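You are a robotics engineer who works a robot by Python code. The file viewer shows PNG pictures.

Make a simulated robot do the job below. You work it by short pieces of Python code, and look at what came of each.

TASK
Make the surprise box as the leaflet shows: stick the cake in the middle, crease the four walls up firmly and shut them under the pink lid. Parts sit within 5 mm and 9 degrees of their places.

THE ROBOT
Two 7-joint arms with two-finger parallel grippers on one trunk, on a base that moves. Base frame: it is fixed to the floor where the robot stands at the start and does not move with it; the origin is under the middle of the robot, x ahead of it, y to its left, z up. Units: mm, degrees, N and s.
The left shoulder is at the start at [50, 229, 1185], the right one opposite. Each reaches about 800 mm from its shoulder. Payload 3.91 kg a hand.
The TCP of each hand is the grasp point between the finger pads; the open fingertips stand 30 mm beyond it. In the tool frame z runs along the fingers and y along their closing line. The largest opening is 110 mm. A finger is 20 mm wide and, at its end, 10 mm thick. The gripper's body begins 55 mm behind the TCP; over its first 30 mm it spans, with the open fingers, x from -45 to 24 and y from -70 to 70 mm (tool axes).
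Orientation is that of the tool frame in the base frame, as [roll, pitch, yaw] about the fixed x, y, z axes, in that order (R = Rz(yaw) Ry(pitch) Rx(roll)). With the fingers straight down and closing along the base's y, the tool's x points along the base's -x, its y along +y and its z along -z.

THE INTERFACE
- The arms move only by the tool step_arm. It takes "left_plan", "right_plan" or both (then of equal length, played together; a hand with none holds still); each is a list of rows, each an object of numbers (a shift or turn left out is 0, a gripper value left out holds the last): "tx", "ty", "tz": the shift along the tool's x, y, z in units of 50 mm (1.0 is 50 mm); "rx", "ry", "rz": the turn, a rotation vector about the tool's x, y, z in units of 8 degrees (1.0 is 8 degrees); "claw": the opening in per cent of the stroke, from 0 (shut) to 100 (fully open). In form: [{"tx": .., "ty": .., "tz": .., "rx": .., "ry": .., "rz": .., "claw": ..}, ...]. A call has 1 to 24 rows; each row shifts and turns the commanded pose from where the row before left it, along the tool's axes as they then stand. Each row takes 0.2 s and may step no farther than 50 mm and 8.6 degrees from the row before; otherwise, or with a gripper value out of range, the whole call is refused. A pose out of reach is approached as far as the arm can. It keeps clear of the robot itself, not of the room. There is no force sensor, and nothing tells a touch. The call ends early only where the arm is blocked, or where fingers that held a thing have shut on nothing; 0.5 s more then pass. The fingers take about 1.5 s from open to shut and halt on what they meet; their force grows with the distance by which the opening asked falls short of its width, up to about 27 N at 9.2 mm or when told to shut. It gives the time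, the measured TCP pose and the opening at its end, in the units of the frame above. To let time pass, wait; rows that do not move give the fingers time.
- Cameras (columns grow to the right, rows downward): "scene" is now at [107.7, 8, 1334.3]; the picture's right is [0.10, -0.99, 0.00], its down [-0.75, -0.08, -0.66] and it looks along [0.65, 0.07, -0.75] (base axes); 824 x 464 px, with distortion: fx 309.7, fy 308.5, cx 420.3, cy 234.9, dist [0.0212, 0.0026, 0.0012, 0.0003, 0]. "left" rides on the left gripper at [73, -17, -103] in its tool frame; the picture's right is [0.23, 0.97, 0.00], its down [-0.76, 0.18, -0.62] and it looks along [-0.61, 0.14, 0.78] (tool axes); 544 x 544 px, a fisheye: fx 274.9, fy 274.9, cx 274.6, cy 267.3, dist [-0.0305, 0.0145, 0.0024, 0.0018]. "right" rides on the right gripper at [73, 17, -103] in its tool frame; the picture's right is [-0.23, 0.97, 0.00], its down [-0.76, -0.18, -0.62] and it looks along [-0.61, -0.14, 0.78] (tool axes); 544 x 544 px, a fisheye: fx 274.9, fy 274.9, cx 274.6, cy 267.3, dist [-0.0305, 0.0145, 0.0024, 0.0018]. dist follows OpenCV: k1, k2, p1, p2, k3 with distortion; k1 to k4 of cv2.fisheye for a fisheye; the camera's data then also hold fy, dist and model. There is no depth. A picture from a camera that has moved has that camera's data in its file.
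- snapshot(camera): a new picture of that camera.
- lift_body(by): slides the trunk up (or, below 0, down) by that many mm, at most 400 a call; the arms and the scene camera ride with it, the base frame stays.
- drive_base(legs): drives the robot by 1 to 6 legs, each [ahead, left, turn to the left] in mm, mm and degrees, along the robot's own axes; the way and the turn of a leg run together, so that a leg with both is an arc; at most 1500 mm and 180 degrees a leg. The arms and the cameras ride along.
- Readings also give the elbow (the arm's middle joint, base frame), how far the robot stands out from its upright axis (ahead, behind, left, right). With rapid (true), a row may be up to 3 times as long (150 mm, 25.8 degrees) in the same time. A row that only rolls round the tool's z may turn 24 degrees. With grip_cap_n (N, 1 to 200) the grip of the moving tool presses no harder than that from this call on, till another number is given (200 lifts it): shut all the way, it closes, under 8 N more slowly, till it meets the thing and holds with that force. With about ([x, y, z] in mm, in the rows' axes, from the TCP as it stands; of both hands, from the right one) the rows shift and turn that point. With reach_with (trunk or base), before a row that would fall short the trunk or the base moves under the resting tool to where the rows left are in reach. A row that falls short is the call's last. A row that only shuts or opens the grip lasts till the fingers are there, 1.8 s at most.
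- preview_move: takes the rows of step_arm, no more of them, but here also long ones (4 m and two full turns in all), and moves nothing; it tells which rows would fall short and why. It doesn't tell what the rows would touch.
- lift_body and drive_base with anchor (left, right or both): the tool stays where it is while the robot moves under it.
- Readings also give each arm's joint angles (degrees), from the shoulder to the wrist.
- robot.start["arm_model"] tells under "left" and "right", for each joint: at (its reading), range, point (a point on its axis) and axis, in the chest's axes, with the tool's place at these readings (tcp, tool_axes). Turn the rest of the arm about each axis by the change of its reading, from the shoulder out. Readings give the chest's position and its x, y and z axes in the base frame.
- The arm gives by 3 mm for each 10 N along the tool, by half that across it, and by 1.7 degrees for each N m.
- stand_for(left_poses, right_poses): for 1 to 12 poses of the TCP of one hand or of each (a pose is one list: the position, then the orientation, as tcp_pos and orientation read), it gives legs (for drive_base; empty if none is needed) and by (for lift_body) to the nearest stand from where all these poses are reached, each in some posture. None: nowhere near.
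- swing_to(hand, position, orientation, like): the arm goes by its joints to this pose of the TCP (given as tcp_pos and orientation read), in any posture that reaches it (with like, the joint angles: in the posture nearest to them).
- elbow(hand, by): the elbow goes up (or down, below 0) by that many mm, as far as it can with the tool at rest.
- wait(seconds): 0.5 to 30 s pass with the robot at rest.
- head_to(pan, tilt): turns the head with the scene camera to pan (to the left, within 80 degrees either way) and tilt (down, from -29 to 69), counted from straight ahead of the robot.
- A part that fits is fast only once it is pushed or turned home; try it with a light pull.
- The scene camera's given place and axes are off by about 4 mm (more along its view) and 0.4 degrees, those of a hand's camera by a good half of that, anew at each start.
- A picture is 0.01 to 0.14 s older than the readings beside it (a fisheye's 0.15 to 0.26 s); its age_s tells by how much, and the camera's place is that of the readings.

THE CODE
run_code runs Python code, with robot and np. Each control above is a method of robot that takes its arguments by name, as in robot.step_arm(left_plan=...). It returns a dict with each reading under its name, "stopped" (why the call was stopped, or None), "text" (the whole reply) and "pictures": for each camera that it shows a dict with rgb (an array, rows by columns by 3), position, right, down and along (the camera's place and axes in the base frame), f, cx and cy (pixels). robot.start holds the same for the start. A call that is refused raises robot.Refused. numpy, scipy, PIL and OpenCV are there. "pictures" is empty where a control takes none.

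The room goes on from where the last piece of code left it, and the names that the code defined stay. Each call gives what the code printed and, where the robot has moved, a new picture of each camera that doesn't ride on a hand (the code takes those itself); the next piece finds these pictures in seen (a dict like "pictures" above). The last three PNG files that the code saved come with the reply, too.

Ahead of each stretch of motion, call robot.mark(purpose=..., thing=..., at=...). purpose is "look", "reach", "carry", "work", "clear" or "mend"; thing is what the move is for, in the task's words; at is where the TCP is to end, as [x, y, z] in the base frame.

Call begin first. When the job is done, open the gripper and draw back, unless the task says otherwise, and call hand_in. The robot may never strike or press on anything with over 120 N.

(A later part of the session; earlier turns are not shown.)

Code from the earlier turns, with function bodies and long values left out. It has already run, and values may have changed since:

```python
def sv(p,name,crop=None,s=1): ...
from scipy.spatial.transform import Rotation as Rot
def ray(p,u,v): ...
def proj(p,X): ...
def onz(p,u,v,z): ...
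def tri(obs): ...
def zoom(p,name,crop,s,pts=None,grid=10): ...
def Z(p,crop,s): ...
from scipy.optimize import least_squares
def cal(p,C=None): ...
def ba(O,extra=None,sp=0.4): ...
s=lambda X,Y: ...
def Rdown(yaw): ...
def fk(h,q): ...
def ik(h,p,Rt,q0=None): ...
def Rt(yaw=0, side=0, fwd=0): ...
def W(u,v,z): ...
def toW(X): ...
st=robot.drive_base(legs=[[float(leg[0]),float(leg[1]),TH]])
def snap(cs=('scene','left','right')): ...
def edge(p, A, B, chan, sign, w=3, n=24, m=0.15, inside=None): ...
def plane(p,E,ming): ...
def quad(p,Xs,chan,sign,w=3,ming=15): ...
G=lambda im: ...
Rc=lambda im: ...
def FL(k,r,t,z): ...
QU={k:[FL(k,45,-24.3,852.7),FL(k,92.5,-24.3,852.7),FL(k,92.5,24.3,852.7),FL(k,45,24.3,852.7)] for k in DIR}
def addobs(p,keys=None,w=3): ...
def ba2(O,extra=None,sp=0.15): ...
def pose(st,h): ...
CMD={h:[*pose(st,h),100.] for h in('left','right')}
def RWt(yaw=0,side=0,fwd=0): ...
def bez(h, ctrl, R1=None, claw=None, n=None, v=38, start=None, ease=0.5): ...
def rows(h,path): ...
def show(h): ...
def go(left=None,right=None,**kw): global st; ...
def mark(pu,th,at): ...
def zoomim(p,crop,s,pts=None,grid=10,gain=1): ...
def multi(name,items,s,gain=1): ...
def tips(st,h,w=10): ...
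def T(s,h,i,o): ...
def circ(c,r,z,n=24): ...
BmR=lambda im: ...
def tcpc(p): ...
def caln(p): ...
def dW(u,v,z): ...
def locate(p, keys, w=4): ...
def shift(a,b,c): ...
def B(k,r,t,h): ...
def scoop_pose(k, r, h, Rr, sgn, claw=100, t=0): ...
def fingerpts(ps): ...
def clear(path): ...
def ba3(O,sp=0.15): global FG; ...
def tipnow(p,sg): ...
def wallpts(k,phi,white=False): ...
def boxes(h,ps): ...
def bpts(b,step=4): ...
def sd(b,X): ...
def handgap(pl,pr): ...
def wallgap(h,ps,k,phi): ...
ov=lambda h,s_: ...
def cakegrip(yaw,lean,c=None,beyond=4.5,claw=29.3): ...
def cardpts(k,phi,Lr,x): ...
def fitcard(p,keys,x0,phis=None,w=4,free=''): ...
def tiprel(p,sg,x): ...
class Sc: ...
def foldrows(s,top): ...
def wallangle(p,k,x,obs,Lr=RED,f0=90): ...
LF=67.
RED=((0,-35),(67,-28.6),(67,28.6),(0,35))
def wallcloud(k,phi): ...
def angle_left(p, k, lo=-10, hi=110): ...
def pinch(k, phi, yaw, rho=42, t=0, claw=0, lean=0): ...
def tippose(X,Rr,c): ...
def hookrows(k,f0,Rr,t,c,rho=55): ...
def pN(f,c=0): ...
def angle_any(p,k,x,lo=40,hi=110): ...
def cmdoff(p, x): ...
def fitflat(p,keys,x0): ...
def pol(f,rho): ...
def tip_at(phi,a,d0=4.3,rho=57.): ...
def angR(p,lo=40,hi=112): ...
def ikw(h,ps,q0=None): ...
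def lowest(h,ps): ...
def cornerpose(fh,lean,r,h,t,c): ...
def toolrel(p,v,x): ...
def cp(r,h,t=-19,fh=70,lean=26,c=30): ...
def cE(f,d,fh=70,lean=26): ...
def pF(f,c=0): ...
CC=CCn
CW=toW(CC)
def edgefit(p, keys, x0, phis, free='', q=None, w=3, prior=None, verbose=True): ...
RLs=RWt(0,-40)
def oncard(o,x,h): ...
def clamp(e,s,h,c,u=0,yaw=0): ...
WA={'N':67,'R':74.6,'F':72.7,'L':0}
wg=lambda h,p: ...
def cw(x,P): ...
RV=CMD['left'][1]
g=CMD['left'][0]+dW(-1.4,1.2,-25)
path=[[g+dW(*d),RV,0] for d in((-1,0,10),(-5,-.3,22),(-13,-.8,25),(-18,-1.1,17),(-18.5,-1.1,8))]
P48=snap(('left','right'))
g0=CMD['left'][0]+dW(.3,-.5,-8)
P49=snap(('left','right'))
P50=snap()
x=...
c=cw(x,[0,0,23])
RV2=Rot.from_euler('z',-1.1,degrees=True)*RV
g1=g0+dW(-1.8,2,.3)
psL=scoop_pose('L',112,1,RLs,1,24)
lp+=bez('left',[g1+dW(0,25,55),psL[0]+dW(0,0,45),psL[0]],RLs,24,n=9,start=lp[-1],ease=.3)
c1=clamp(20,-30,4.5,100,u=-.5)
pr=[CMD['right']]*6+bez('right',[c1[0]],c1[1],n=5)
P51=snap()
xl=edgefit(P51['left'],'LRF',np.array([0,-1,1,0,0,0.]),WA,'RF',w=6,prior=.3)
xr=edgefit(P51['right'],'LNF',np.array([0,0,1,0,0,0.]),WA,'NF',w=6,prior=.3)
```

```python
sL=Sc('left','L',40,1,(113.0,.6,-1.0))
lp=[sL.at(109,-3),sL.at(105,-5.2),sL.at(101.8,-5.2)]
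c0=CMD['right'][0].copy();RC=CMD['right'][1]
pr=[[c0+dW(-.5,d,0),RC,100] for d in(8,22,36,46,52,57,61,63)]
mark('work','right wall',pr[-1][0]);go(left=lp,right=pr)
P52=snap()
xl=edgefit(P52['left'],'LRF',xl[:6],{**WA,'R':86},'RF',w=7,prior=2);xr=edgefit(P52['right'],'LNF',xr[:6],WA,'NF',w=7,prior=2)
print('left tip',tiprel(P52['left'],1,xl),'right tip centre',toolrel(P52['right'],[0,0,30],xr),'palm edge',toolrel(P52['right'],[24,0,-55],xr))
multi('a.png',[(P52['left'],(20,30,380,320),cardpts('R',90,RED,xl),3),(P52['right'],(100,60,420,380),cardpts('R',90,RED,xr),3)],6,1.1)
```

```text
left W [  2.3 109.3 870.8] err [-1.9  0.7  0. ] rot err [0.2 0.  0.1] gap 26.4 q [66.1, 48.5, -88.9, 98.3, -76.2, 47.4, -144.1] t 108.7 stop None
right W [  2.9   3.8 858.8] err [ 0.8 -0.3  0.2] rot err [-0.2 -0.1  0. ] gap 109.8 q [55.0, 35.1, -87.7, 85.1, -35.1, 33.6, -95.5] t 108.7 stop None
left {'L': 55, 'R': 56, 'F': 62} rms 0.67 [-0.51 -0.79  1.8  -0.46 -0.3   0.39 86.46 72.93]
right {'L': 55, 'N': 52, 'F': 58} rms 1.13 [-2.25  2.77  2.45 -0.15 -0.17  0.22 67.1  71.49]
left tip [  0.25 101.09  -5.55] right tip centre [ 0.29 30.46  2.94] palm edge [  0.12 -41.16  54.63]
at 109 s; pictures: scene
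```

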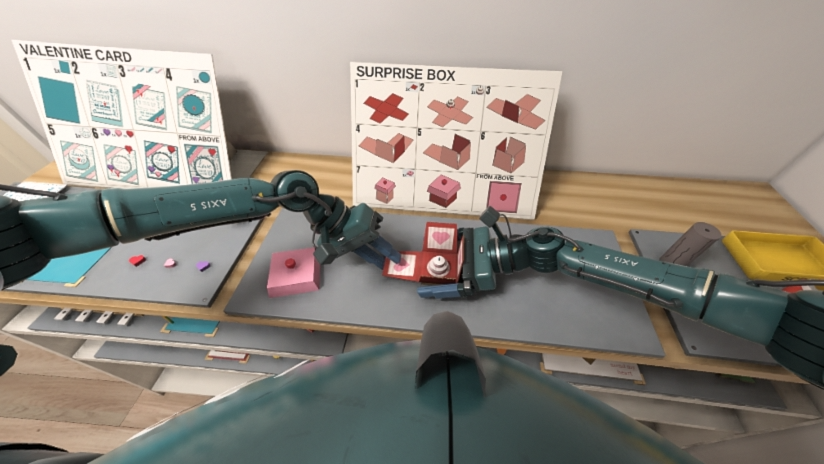

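```python
c1=c0+dW(-.6,66.3,0)
mark('work','front and back walls',c1);go(right=[[c1,RC,100],[c1,RC,0]],grip_cap_n=12)
P53=snap()
WA=dict(N=90,F=90,R=90,L=0)
xl=edgefit(P53['left'],'LRF',xl[:6],WA,'RF',w=7,prior=2);xr=edgefit(P53['right'],'LNF',xr[:6],WA,'NF',w=7,prior=2)
print('left tip',tiprel(P53['left'],1,xl),'right tip centre',toolrel(P53['right'],[0,0,30],xr),'palm edge',toolrel(P53['right'],[24,0,-55],xr))
allw=lambda x,ks='NRF':np.concatenate([cardpts(k,90,RED,x) for k in ks])
multi('a.png',[(P53['left'],(30,30,350,300),allw(xl),3),(P53['right'],(120,60,400,360),allw(xr),3)],6,1.1)
```

```text
right W [  1.    7.9 859.9] err [-1.1  0.5  1.3] rot err [-0.2 -0.   0. ] gap 72.0 q [55.2, 34.7, -87.8, 85.2, -35.3, 33.3, -95.1] t 111.4 stop None
left {'L': 55, 'R': 31, 'F': 60} rms 1.32 [-2.2   0.56  2.48  0.21  0.37  0.05 90.   97.81]
right {'L': 54, 'N': 5, 'F': 6} rms 2.53 [-2.29  3.66 -0.58  1.63 -0.19  0.05 88.16 96.8 ]
left tip [ 1.37 99.58 -7.4 ] right tip centre [ 0.83 32.48  5.17] palm edge [  0.92 -37.5   59.06]
at 112 s; pictures: scene, a.png
```

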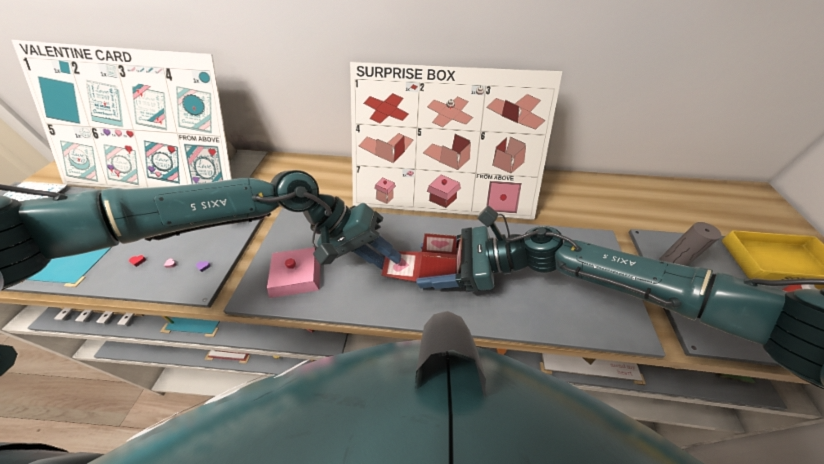

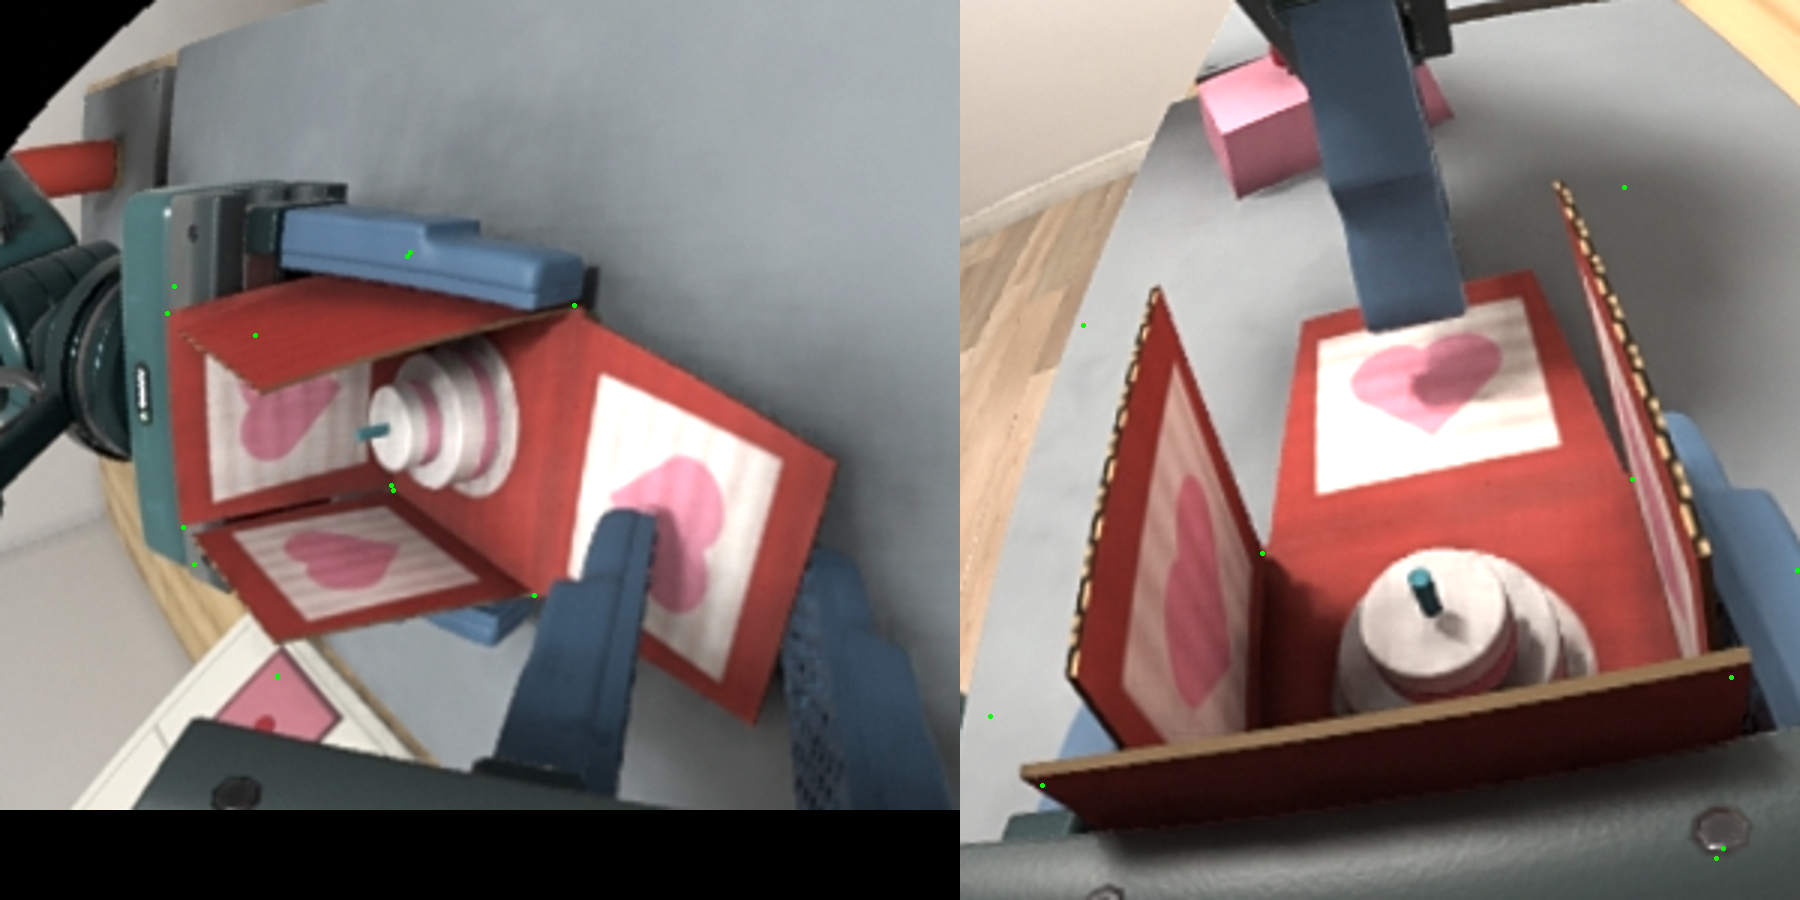

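```python
go(right=[[c1,RC,0]]*2,grip_cap_n=5)
P54=snap(('left','right'))
xl=edgefit(P54['left'],'LRF',xl[:6],{**WA,'F':92},'RF',w=9,prior=1);xr=edgefit(P54['right'],'LNF',np.array([-2.2,3,1.5,0,0,0]),WA,'NF',w=9,prior=.5)
print('left tip',tiprel(P54['left'],1,xl))
multi('a.png',[(P54['left'],(30,30,350,300),allw(xl),3),(P54['right'],(120,60,400,360),allw(xr),3)],6,1.1)
```

```text
right W [  1.    7.9 859.9] err [-1.1  0.5  1.3] rot err [-0.2 -0.   0. ] gap 72.3 q [55.2, 34.7, -87.8, 85.2, -35.3, 33.3, -95.1] t 112.0 stop None
left {'L': 55, 'R': 30, 'F': 60} rms 1.36 [-2.29  0.6   2.56  0.23  0.44  0.03 90.1  99.74]
right {'L': 54, 'N': 9, 'F': 0} rms 1.89 [-2.06  3.52 -0.08  1.3   0.12  0.18 99.01 90.  ]
left tip [ 1.45 99.53 -7.51]
at 112 s; pictures: scene, a.png
```

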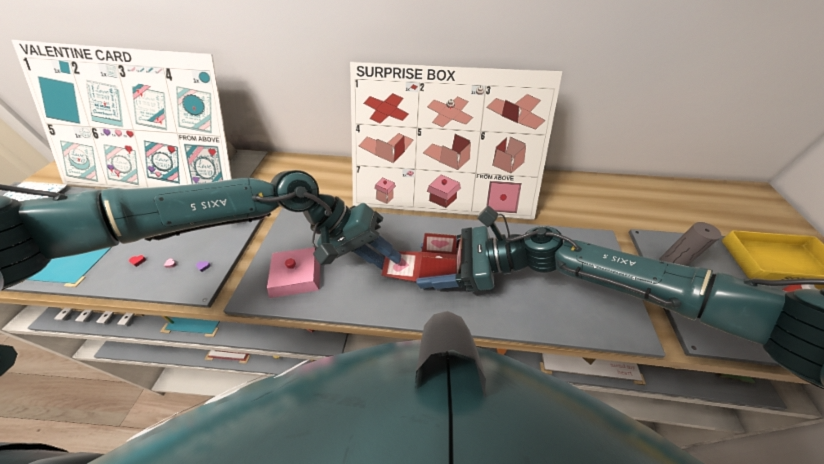

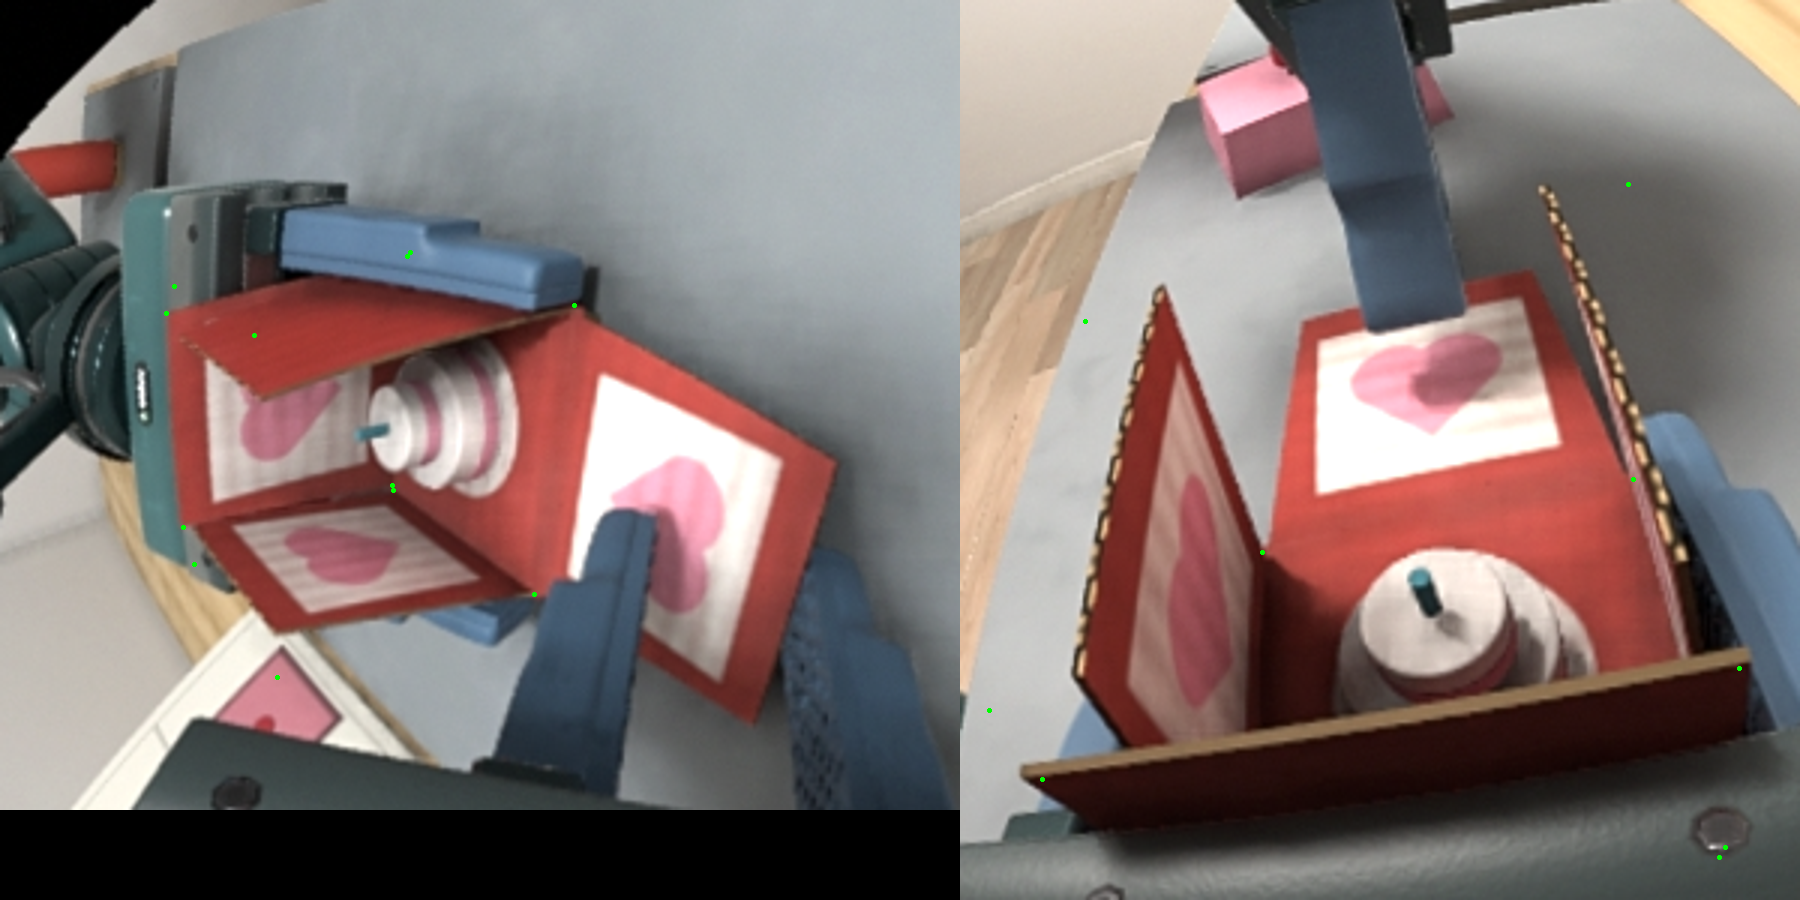

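```python
mark('mend','front and back walls',c1)
go(right=[[c1,RC,71]],grip_cap_n=2.5)
P55=snap(('left','right'));xr=edgefit(P55['right'],'LNF',np.array([-2.2,3,1.5,0,0,0]),{**WA,'N':88,'F':88},'NF',w=9,prior=.5)
go(right=[[c1,RC,0]])
P56=snap(('left','right'))
xl=edgefit(P56['left'],'LRF',xl[:6],{**WA,'F':91},'RF',w=9,prior=1);xr=edgefit(P56['right'],'LNF',np.array([-2.2,3,1.5,0,0,0]),WA,'NF',w=9,prior=.5)
print('left tip',tiprel(P56['left'],1,xl))
multi('a.png',[(P56['left'],(30,30,350,300),allw(xl),3),(P56['right'],(120,60,400,360),allw(xr),3)],6,1.1)
multi('b.png',[(P55['right'],(120,60,400,360),allw(xr),3)],6,1.1)
```

```text
right W [  1.    7.9 859.9] err [-1.1  0.5  1.3] rot err [-0.2 -0.   0. ] gap 78.3 q [55.2, 34.7, -87.8, 85.2, -35.3, 33.3, -95.1] t 113.2 stop None
right {'L': 54, 'N': 46, 'F': 49} rms 1.49 [-2.13  3.69  1.21 -0.    0.39  0.16 86.48 86.84]
right W [  1.    7.9 859.9] err [-1.1  0.5  1.3] rot err [-0.2 -0.   0. ] gap 72.6 q [55.2, 34.7, -87.8, 85.2, -35.3, 33.3, -95.1] t 114.0 stop None
left {'L': 55, 'R': 38, 'F': 59} rms 1.42 [-1.99  0.61  2.39  0.23  0.24  0.16 89.73 92.76]
right {'L': 54, 'N': 48, 'F': 30} rms 1.52 [-2.17  4.36  0.28  0.29  1.04  0.05 90.82 92.47]
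left tip [ 1.34 99.52 -7.34]
at 114 s; pictures: scene, a.png, b.png
```

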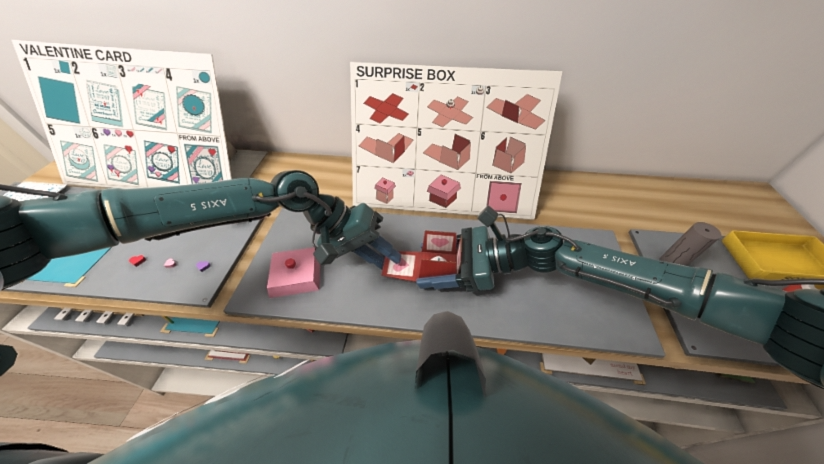

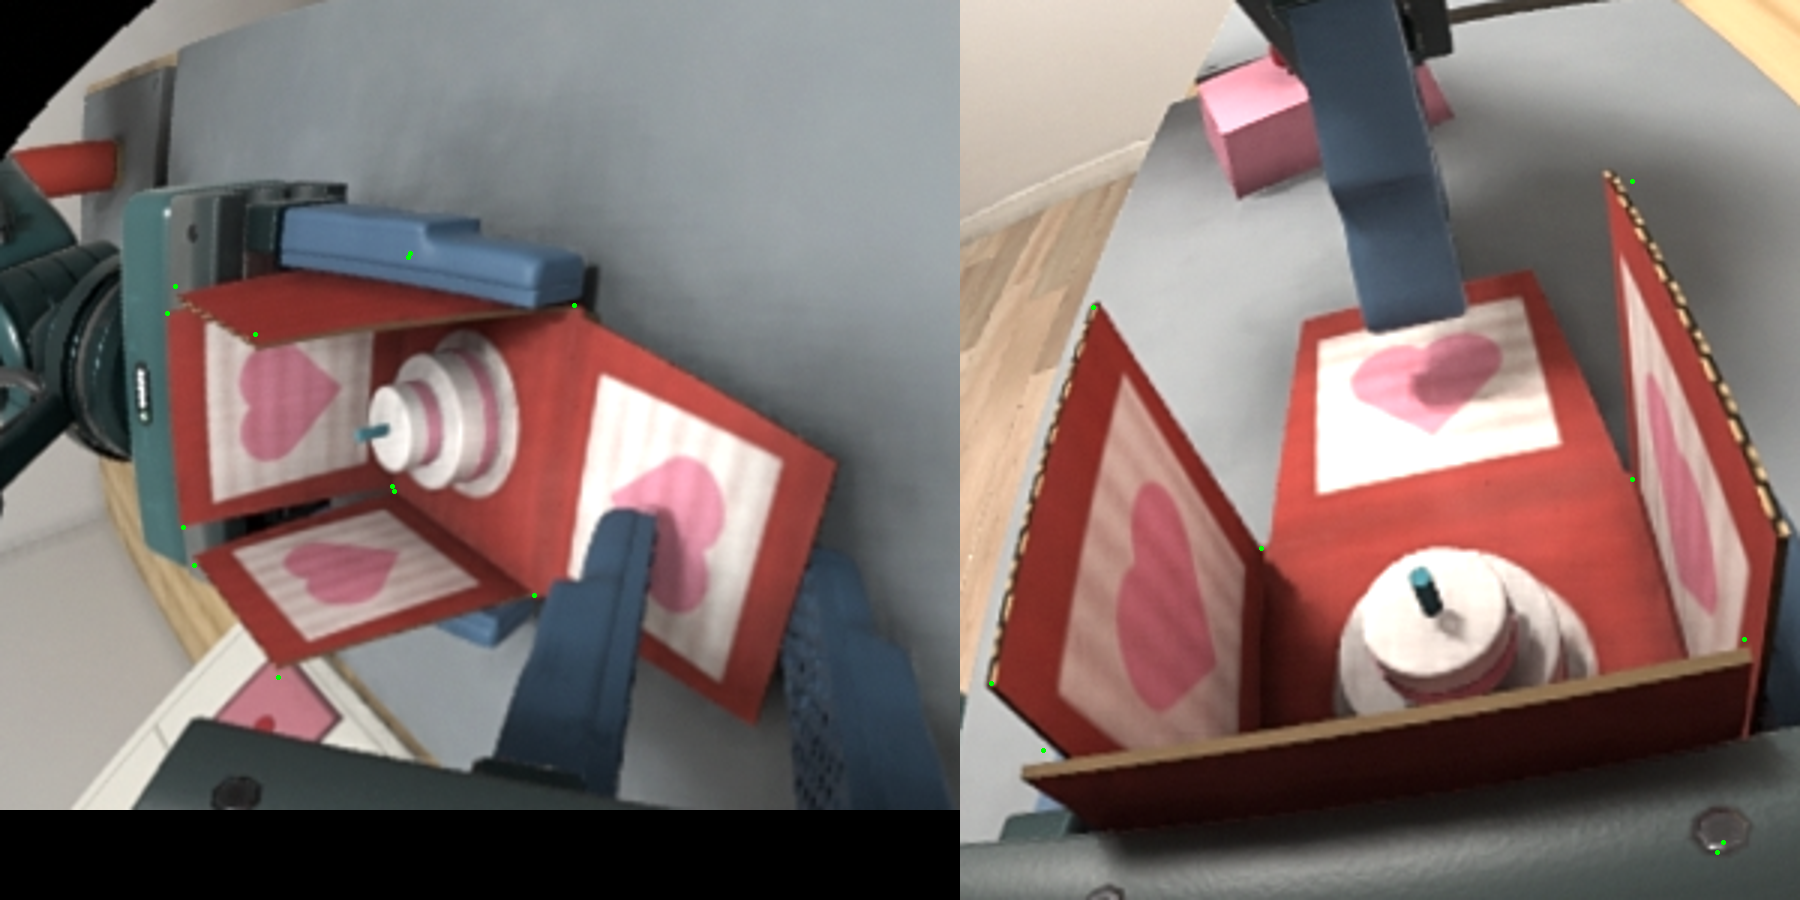

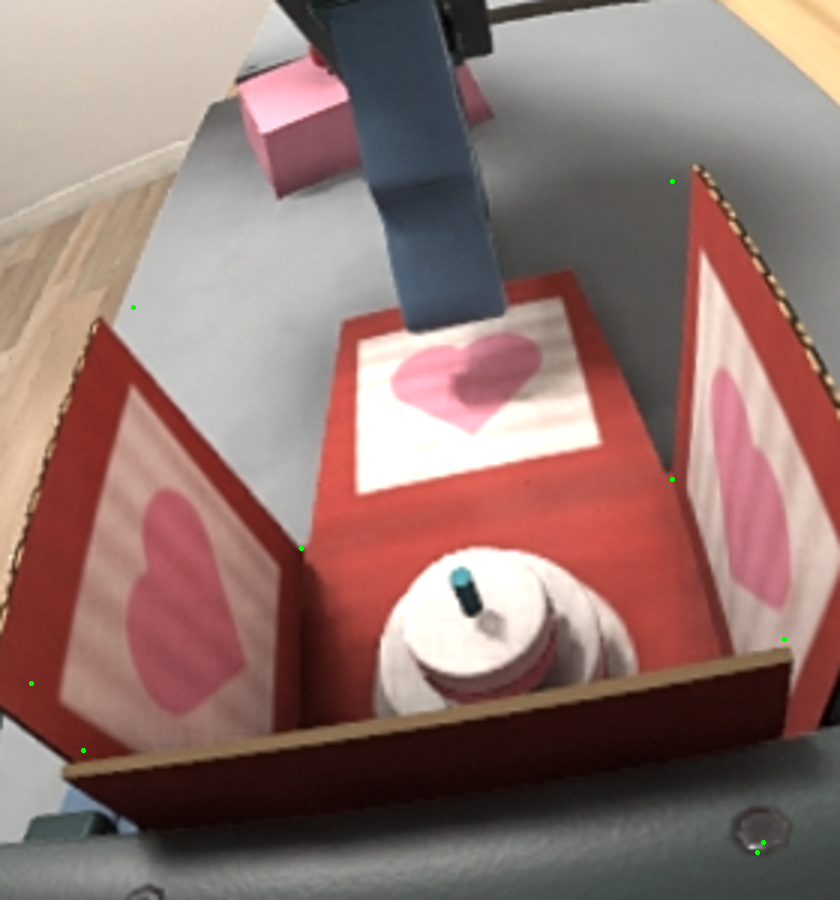

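```python
xl=edgefit(P56['left'],'LRF',xl[:6],{**WA,'F':92,'L':1},'RFL',w=5,prior=.3);t=tiprel(P56['left'],1,xl);print(t)
PR=P56['right'];XR=edgefit(PR,'LNF',xr[:6],{**WA,'L':1},'NFL',w=5,prior=.3)
sL=Sc('left','L',40,1,(t[1],t[2],-t[0]))
f0=xl[8];d0=float(np.hypot(*(np.array(pol(f0,LF))-[t[1],t[2]])));print(f0,d0,tip_at(f0,40,d0=d0))
sL=Sc('left','L',40,1,(*tip_at(f0,40,d0=d0),-t[0]))
path=[sL.phi(f,d0=d0) for f in(f0+3,10,19,30,43,57,71,84)]
mark('work','left wall',sL.phi(132)[0]);go(left=path)
P57=snap(('left','right'));q=dict(PR);q['rgb']=P57['right']['rgb']
x=edgefit(q,'LNF',XR[:6],{'N':XR[6],'F':XR[7],'L':84},'NFL',w=9,prior=.5)
multi('a.png',[(P57['left'],(30,30,350,300),None,3),(q,(120,60,400,360),allw(XR,'NFL'),3)],6,1.1)
```

```text
left {'L': 55, 'R': 38, 'F': 58} rms 1.13 [-2.09  0.78  2.33 -0.48 -0.03  0.08 89.96 92.8   1.59]
[ 1.28 99.43 -6.04]
right {'L': 54, 'N': 48, 'F': 13} rms 1.1 [-1.79  3.86  0.65 -0.25  0.75  0.33 90.89 95.19  1.67]
1.5931921562910847 7.786181426242765 [98.99 -5.7 ]
left W [  0.2  54.5 931.8] err [-2.6  1.2 -0.5] rot err [0.3 0.  0.1] gap 26.4 q [74.3, 43.0, -89.6, 103.0, -79.4, 49.3, -129.4] t 116.0 stop None
right {'L': 57, 'N': 46, 'F': 12} rms 1.25 [-1.71  3.2   1.89 -0.33 -0.58  0.01 93.37 98.72 81.08]
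at 116 s; pictures: scene, a.png
```

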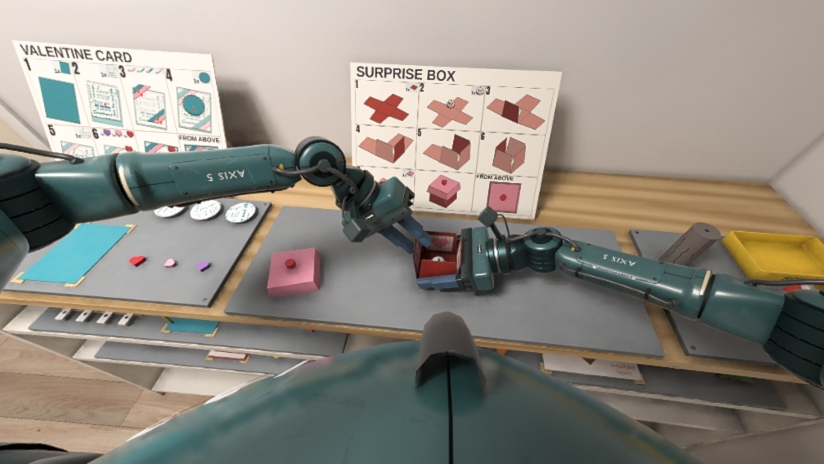

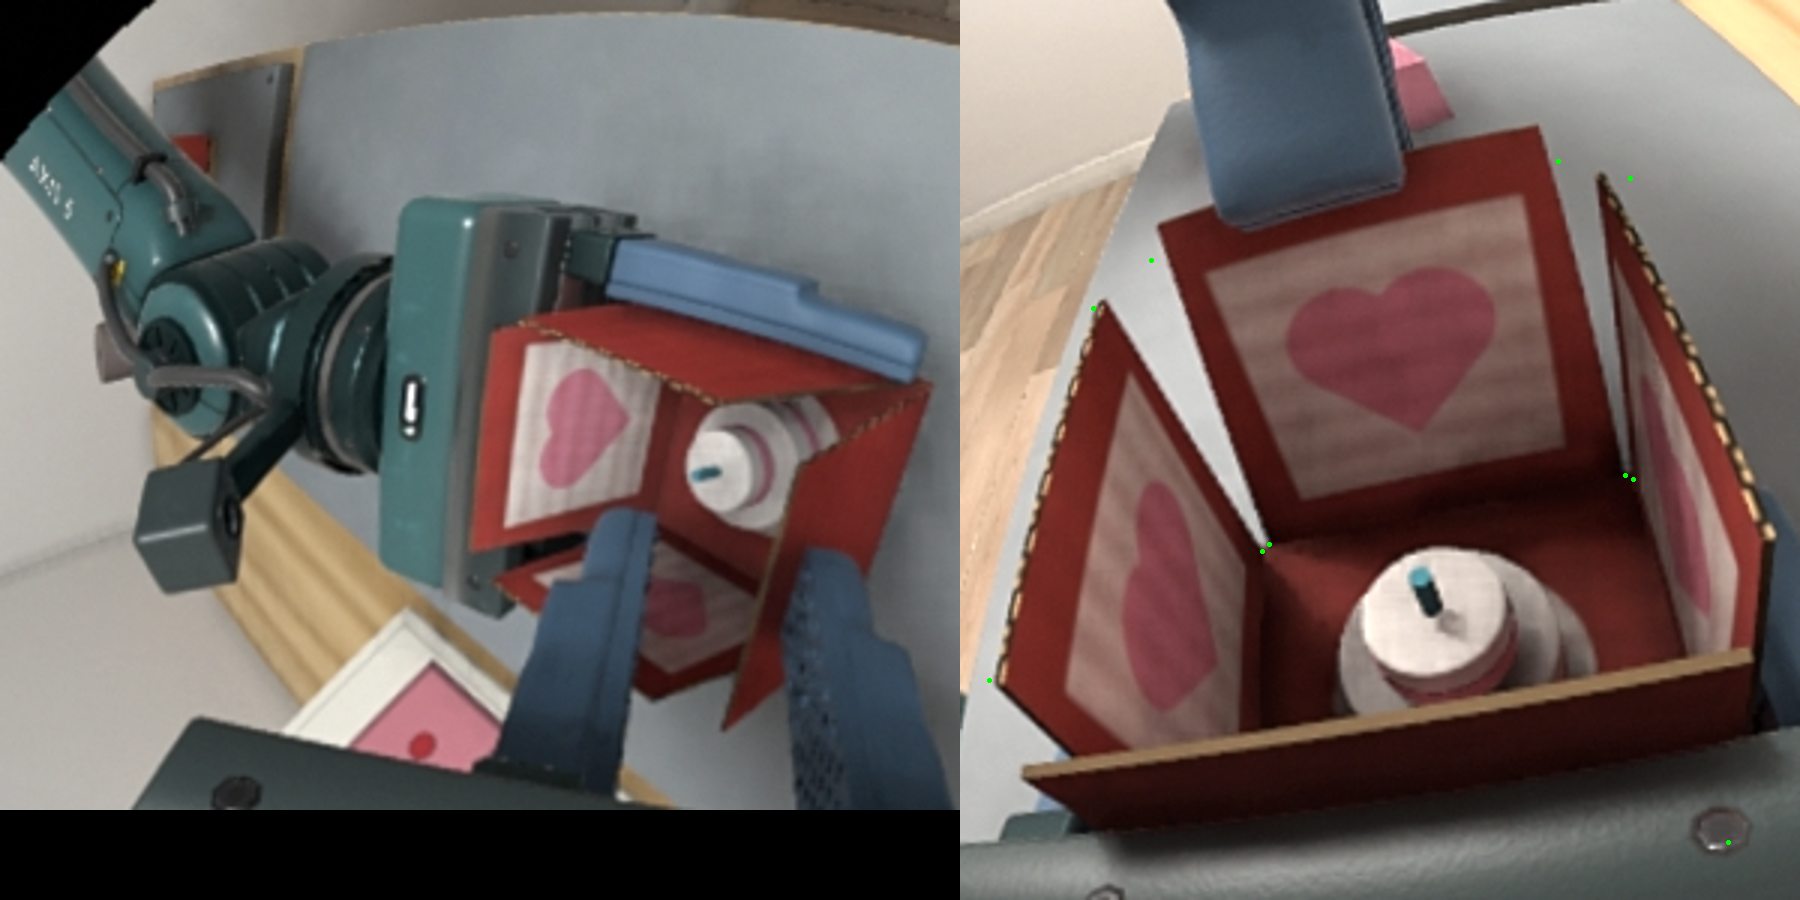

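```python
path=[sL.phi(f) for f in(97,110,121,129,133)]
print([handgap(p,[c1,RC,66]) for p in path[-2:]],wallgap('left',path[-1],'R',90))
go(left=path)
P58=snap(('left','right'))
go(left=[sL.at(*pol(f,r)) for f,r in((124,57),(110,58),(95,59),(80,60),(68,61),(60,61))])
P59=snap(('left','right'));q=dict(PR);q['rgb']=P59['right']['rgb'];q2=dict(PR);q2['rgb']=P58['right']['rgb']
print(angle_any(q,'L',XR[:6]))
multi('a.png',[(P58['left'],(110,60,380,300),None,3),(q2,(120,60,400,360),np.concatenate([cardpts('L',f,RED,XR)[1:3] for f in(125,130,135)]),3)],6,1.1)
multi('b.png',[(P59['left'],(30,30,350,300),None,3),(q,(120,60,400,360),allw(XR,'NF'),3)],6,1.1)
```

```text
[(np.float64(16.2), 'tip-1', 'body'), (np.float64(12.3), 'tip-1', 'body')] (np.float64(8.1), 'tip-1')
left W [  0.1   9.5 916.6] err [-2.7  1.2 -1.3] rot err [0.2 0.  0.1] gap 26.4 q [73.4, 35.5, -91.0, 100.0, -84.1, 46.8, -124.0] t 117.3 stop None
left W [  2.2  79.3 926.4] err [-0.6  1.6 -1.7] rot err [0.2 0.  0.1] gap 26.4 q [73.7, 46.6, -89.4, 103.2, -76.9, 49.7, -133.9] t 119.0 stop None
(0.361, 67.5)
at 119 s; pictures: scene, a.png, b.png
```

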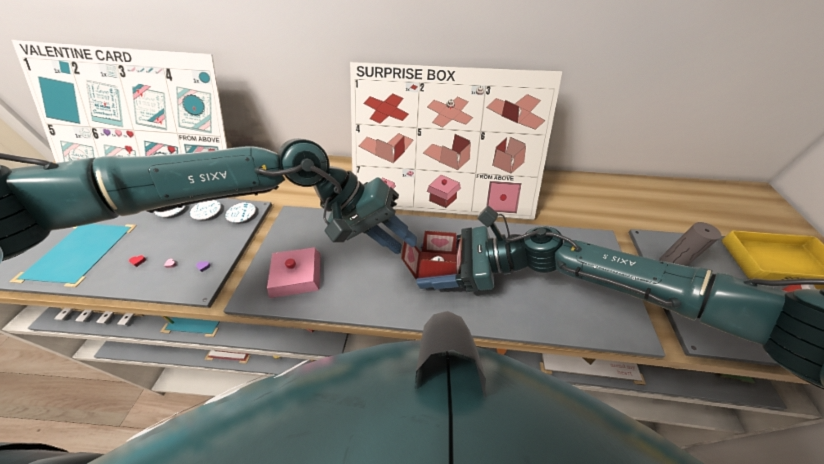

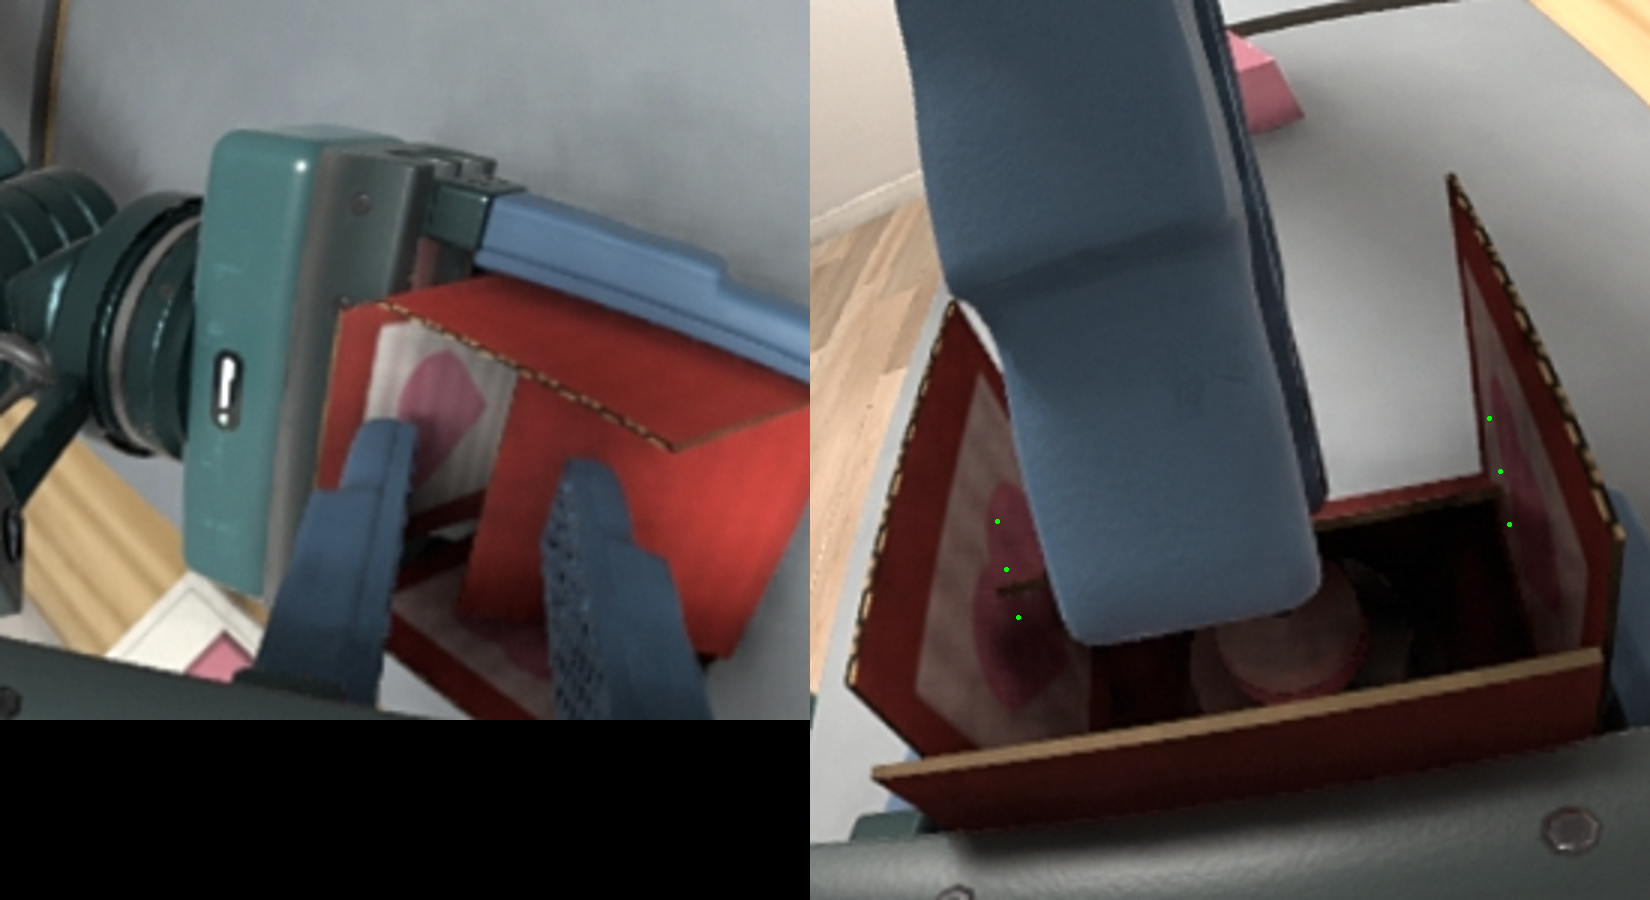

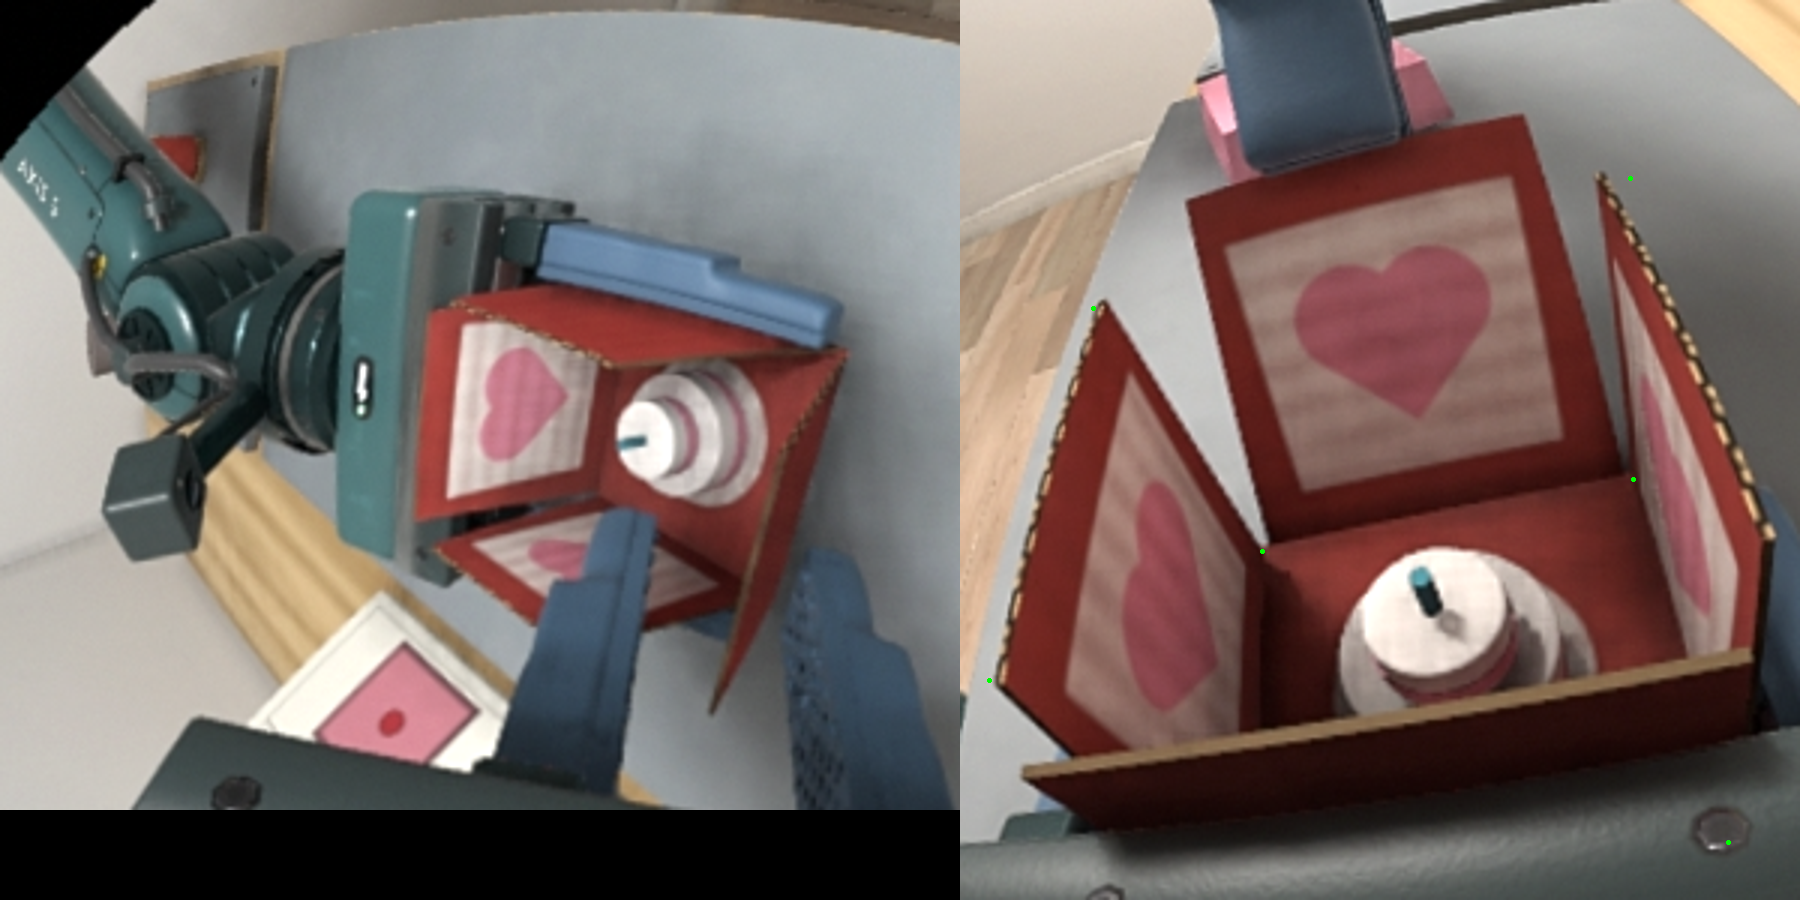

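```python
LC=np.mean(QU['lid'],0);e=toW(QU['lid'][1])-toW(QU['lid'][2])+toW(QU['lid'][0])-toW(QU['lid'][3]);LY=np.degrees(np.arctan2(e[1],e[0]));print(toW(LC)-CW,LY,np.linalg.norm(e)/2)
tg=LC+dW(1.8,-.7,57);p0=CMD['left'][0];z0=CMD['left'][1].apply([0,0,1])
lp=bez('left',[p0-z0*50,tg+dW(0,-25,40),tg],RWt(LY),33,n=9)
print([wallgap('left',p,'L',67.5)[0].item() for p in lp[:4]])
mark('reach','pink lid',tg);go(left=lp)
P60=snap(('left','right'))
o=quad(P60['left'],QU['lid'],Rc,1,6,ming=5);print([None if x is None else np.round(x[1:],1) for x in o])
multi('a.png',[(P60['left'],(160,100,400,320),list(QU['lid'])+circ(LC,8,LC[2]+14.5),4)],6,1.1)
```

```text
[-35.16 271.88  13.83] 16.50690408088038 79.16175868645331
[19.8, 29.9, 46.2, 68.8]
left W [-31.1 272.2 914.9] err [-0.9  1.7  0.2] rot err [ 0.1 -0.2  0.1] gap 36.6 q [85.6, 61.4, -100.0, 112.7, -97.5, 78.0, -111.2] t 121.2 stop None
[array([313.4, 258.7]), array([207.2, 238.2]), array([224.8, 131.4]), array([349.9, 160.8])]
at 121 s; pictures: scene, a.png
```

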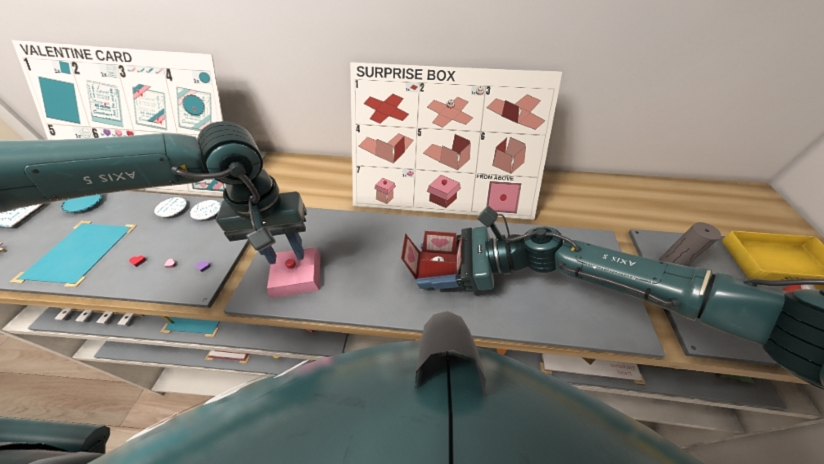

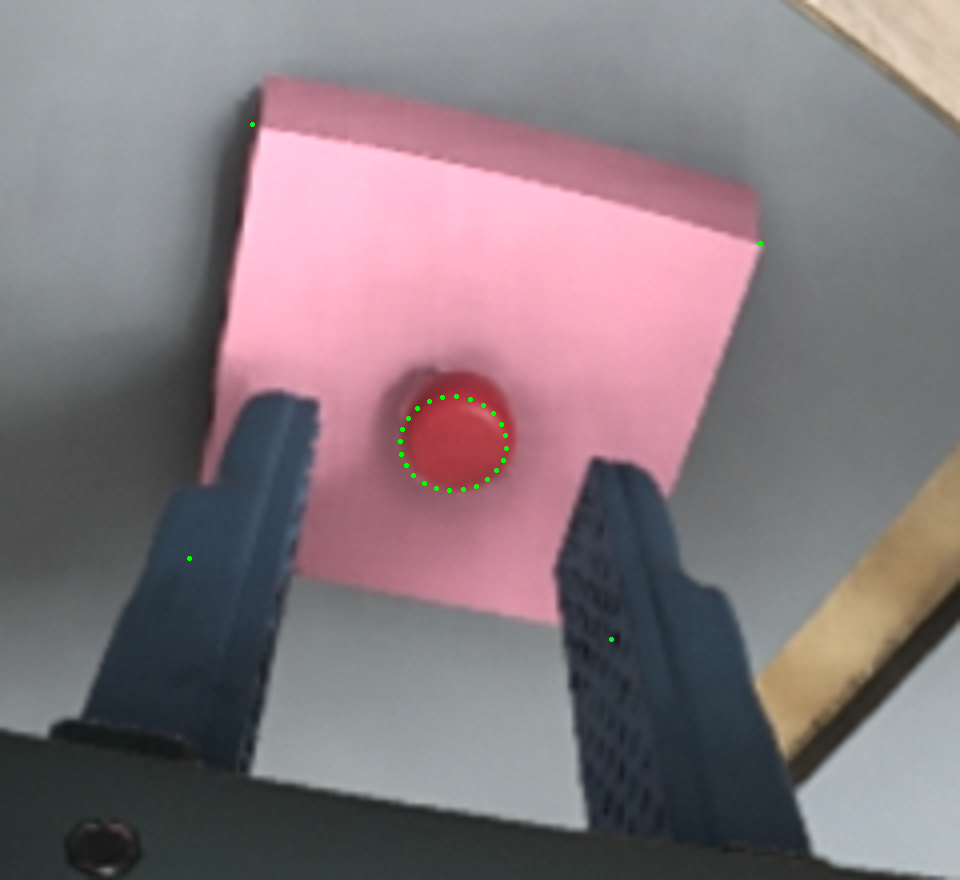

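```python
HT=39.6
def lidfit(p,uvs):
    # lid pose in the tool frame: centre of its top and small turn
    h=p['cam'];_,Rr=pose(st,h);T_=tcpc(p);q=cal(p);loc=np.array([[-HT,HT,0],[-HT,-HT,0],[HT,-HT,0],[HT,HT,0]])
    r=least_squares(lambda x:np.r_[((proj(q,T_+Rr.apply(Rot.from_rotvec(np.radians(x[3:])).apply(loc)+x[:3]))-uvs)/.3).ravel(),x[3:5]/.5],[0,0,50,0,0,0]);print('lid in tool',r.x.round(2),np.abs(r.fun).max().round(1));return r.x
lx=lidfit(P60['left'],np.array([x[1:] for x in o]))
RLd=CMD['left'][1];g=CMD['left'][0]+RLd.apply([lx[0],lx[1],(lx[2]+57)/2-32.5])
path=bez('left',[g],n=3)+[[g,RLd,0]];go(left=path,grip_cap_n=15)
P61=snap(('left',))
assert 12<st['left_finger_gap']<20
cl=np.array([0.,1.3,.8])   # card centre in the left hand's commanded frame
def lidpose(v,h,tilt,u=0,c=0):
    # centre of the lid's lower rim at (u,v,h) of the card
    Rr=RWt(0,-tilt);return [CC+dW(cl[0]+u,cl[1]+v,cl[2]+h)-Rr.apply([0,0,32.5+25]),Rr,c]
hp=lidpose(25,79,10)
lp=bez('left',[g+[0,0,95],hp[0]+dW(0,70,22),hp[0]],hp[1],n=11)
print([(toW(p[0]+p[1].apply([0,0,57.5]))-CW).round(0).tolist() for p in lp],handgap(hp,[c1,RC,66]),handgap(lidpose(-1,60,0),[c1,RC,66]))
mark('carry','pink lid',hp[0]);go(left=lp)
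P62=snap()
multi('a.png',[(P62['left'],(100,60,400,340),None,3),(P62['right'],(100,0,420,330),None,3)],6,1.2)
```

```text
lid in tool [ 0.34  2.12 59.03 -0.04  0.07  0.35] 3.0
left W [-33.  273.6 889.3] err [-1.9  1.2  0.2] rot err [-0.  -0.2 -0.1] gap 16.6 q [82.6, 60.9, -101.1, 111.4, -100.2, 74.9, -111.3] t 123.5 stop None
[[-34.0, 271.0, 4.0], [-32.0, 262.0, 25.0], [-29.0, 244.0, 45.0], [-24.0, 219.0, 62.0], [-19.0, 188.0, 74.0], [-14.0, 156.0, 82.0], [-9.0, 124.0, 86.0], [-5.0, 93.0, 88.0], [-2.0, 65.0, 87.0], [-0.0, 43.0, 84.0], [-0.0, 26.0, 80.0]] (np.float64(63.7), 'fin-1', 'cam') (np.float64(13.0), 'body', 'cam')
left W [  2.3  36.1 979. ] err [-0.8  0.5 -1.3] rot err [ 0.  -0.1  0.2] gap 16.6 q [89.5, 26.7, -92.5, 99.3, -87.9, 77.8, -107.6] t 126.1 stop None
at 126 s; pictures: scene, a.png
```

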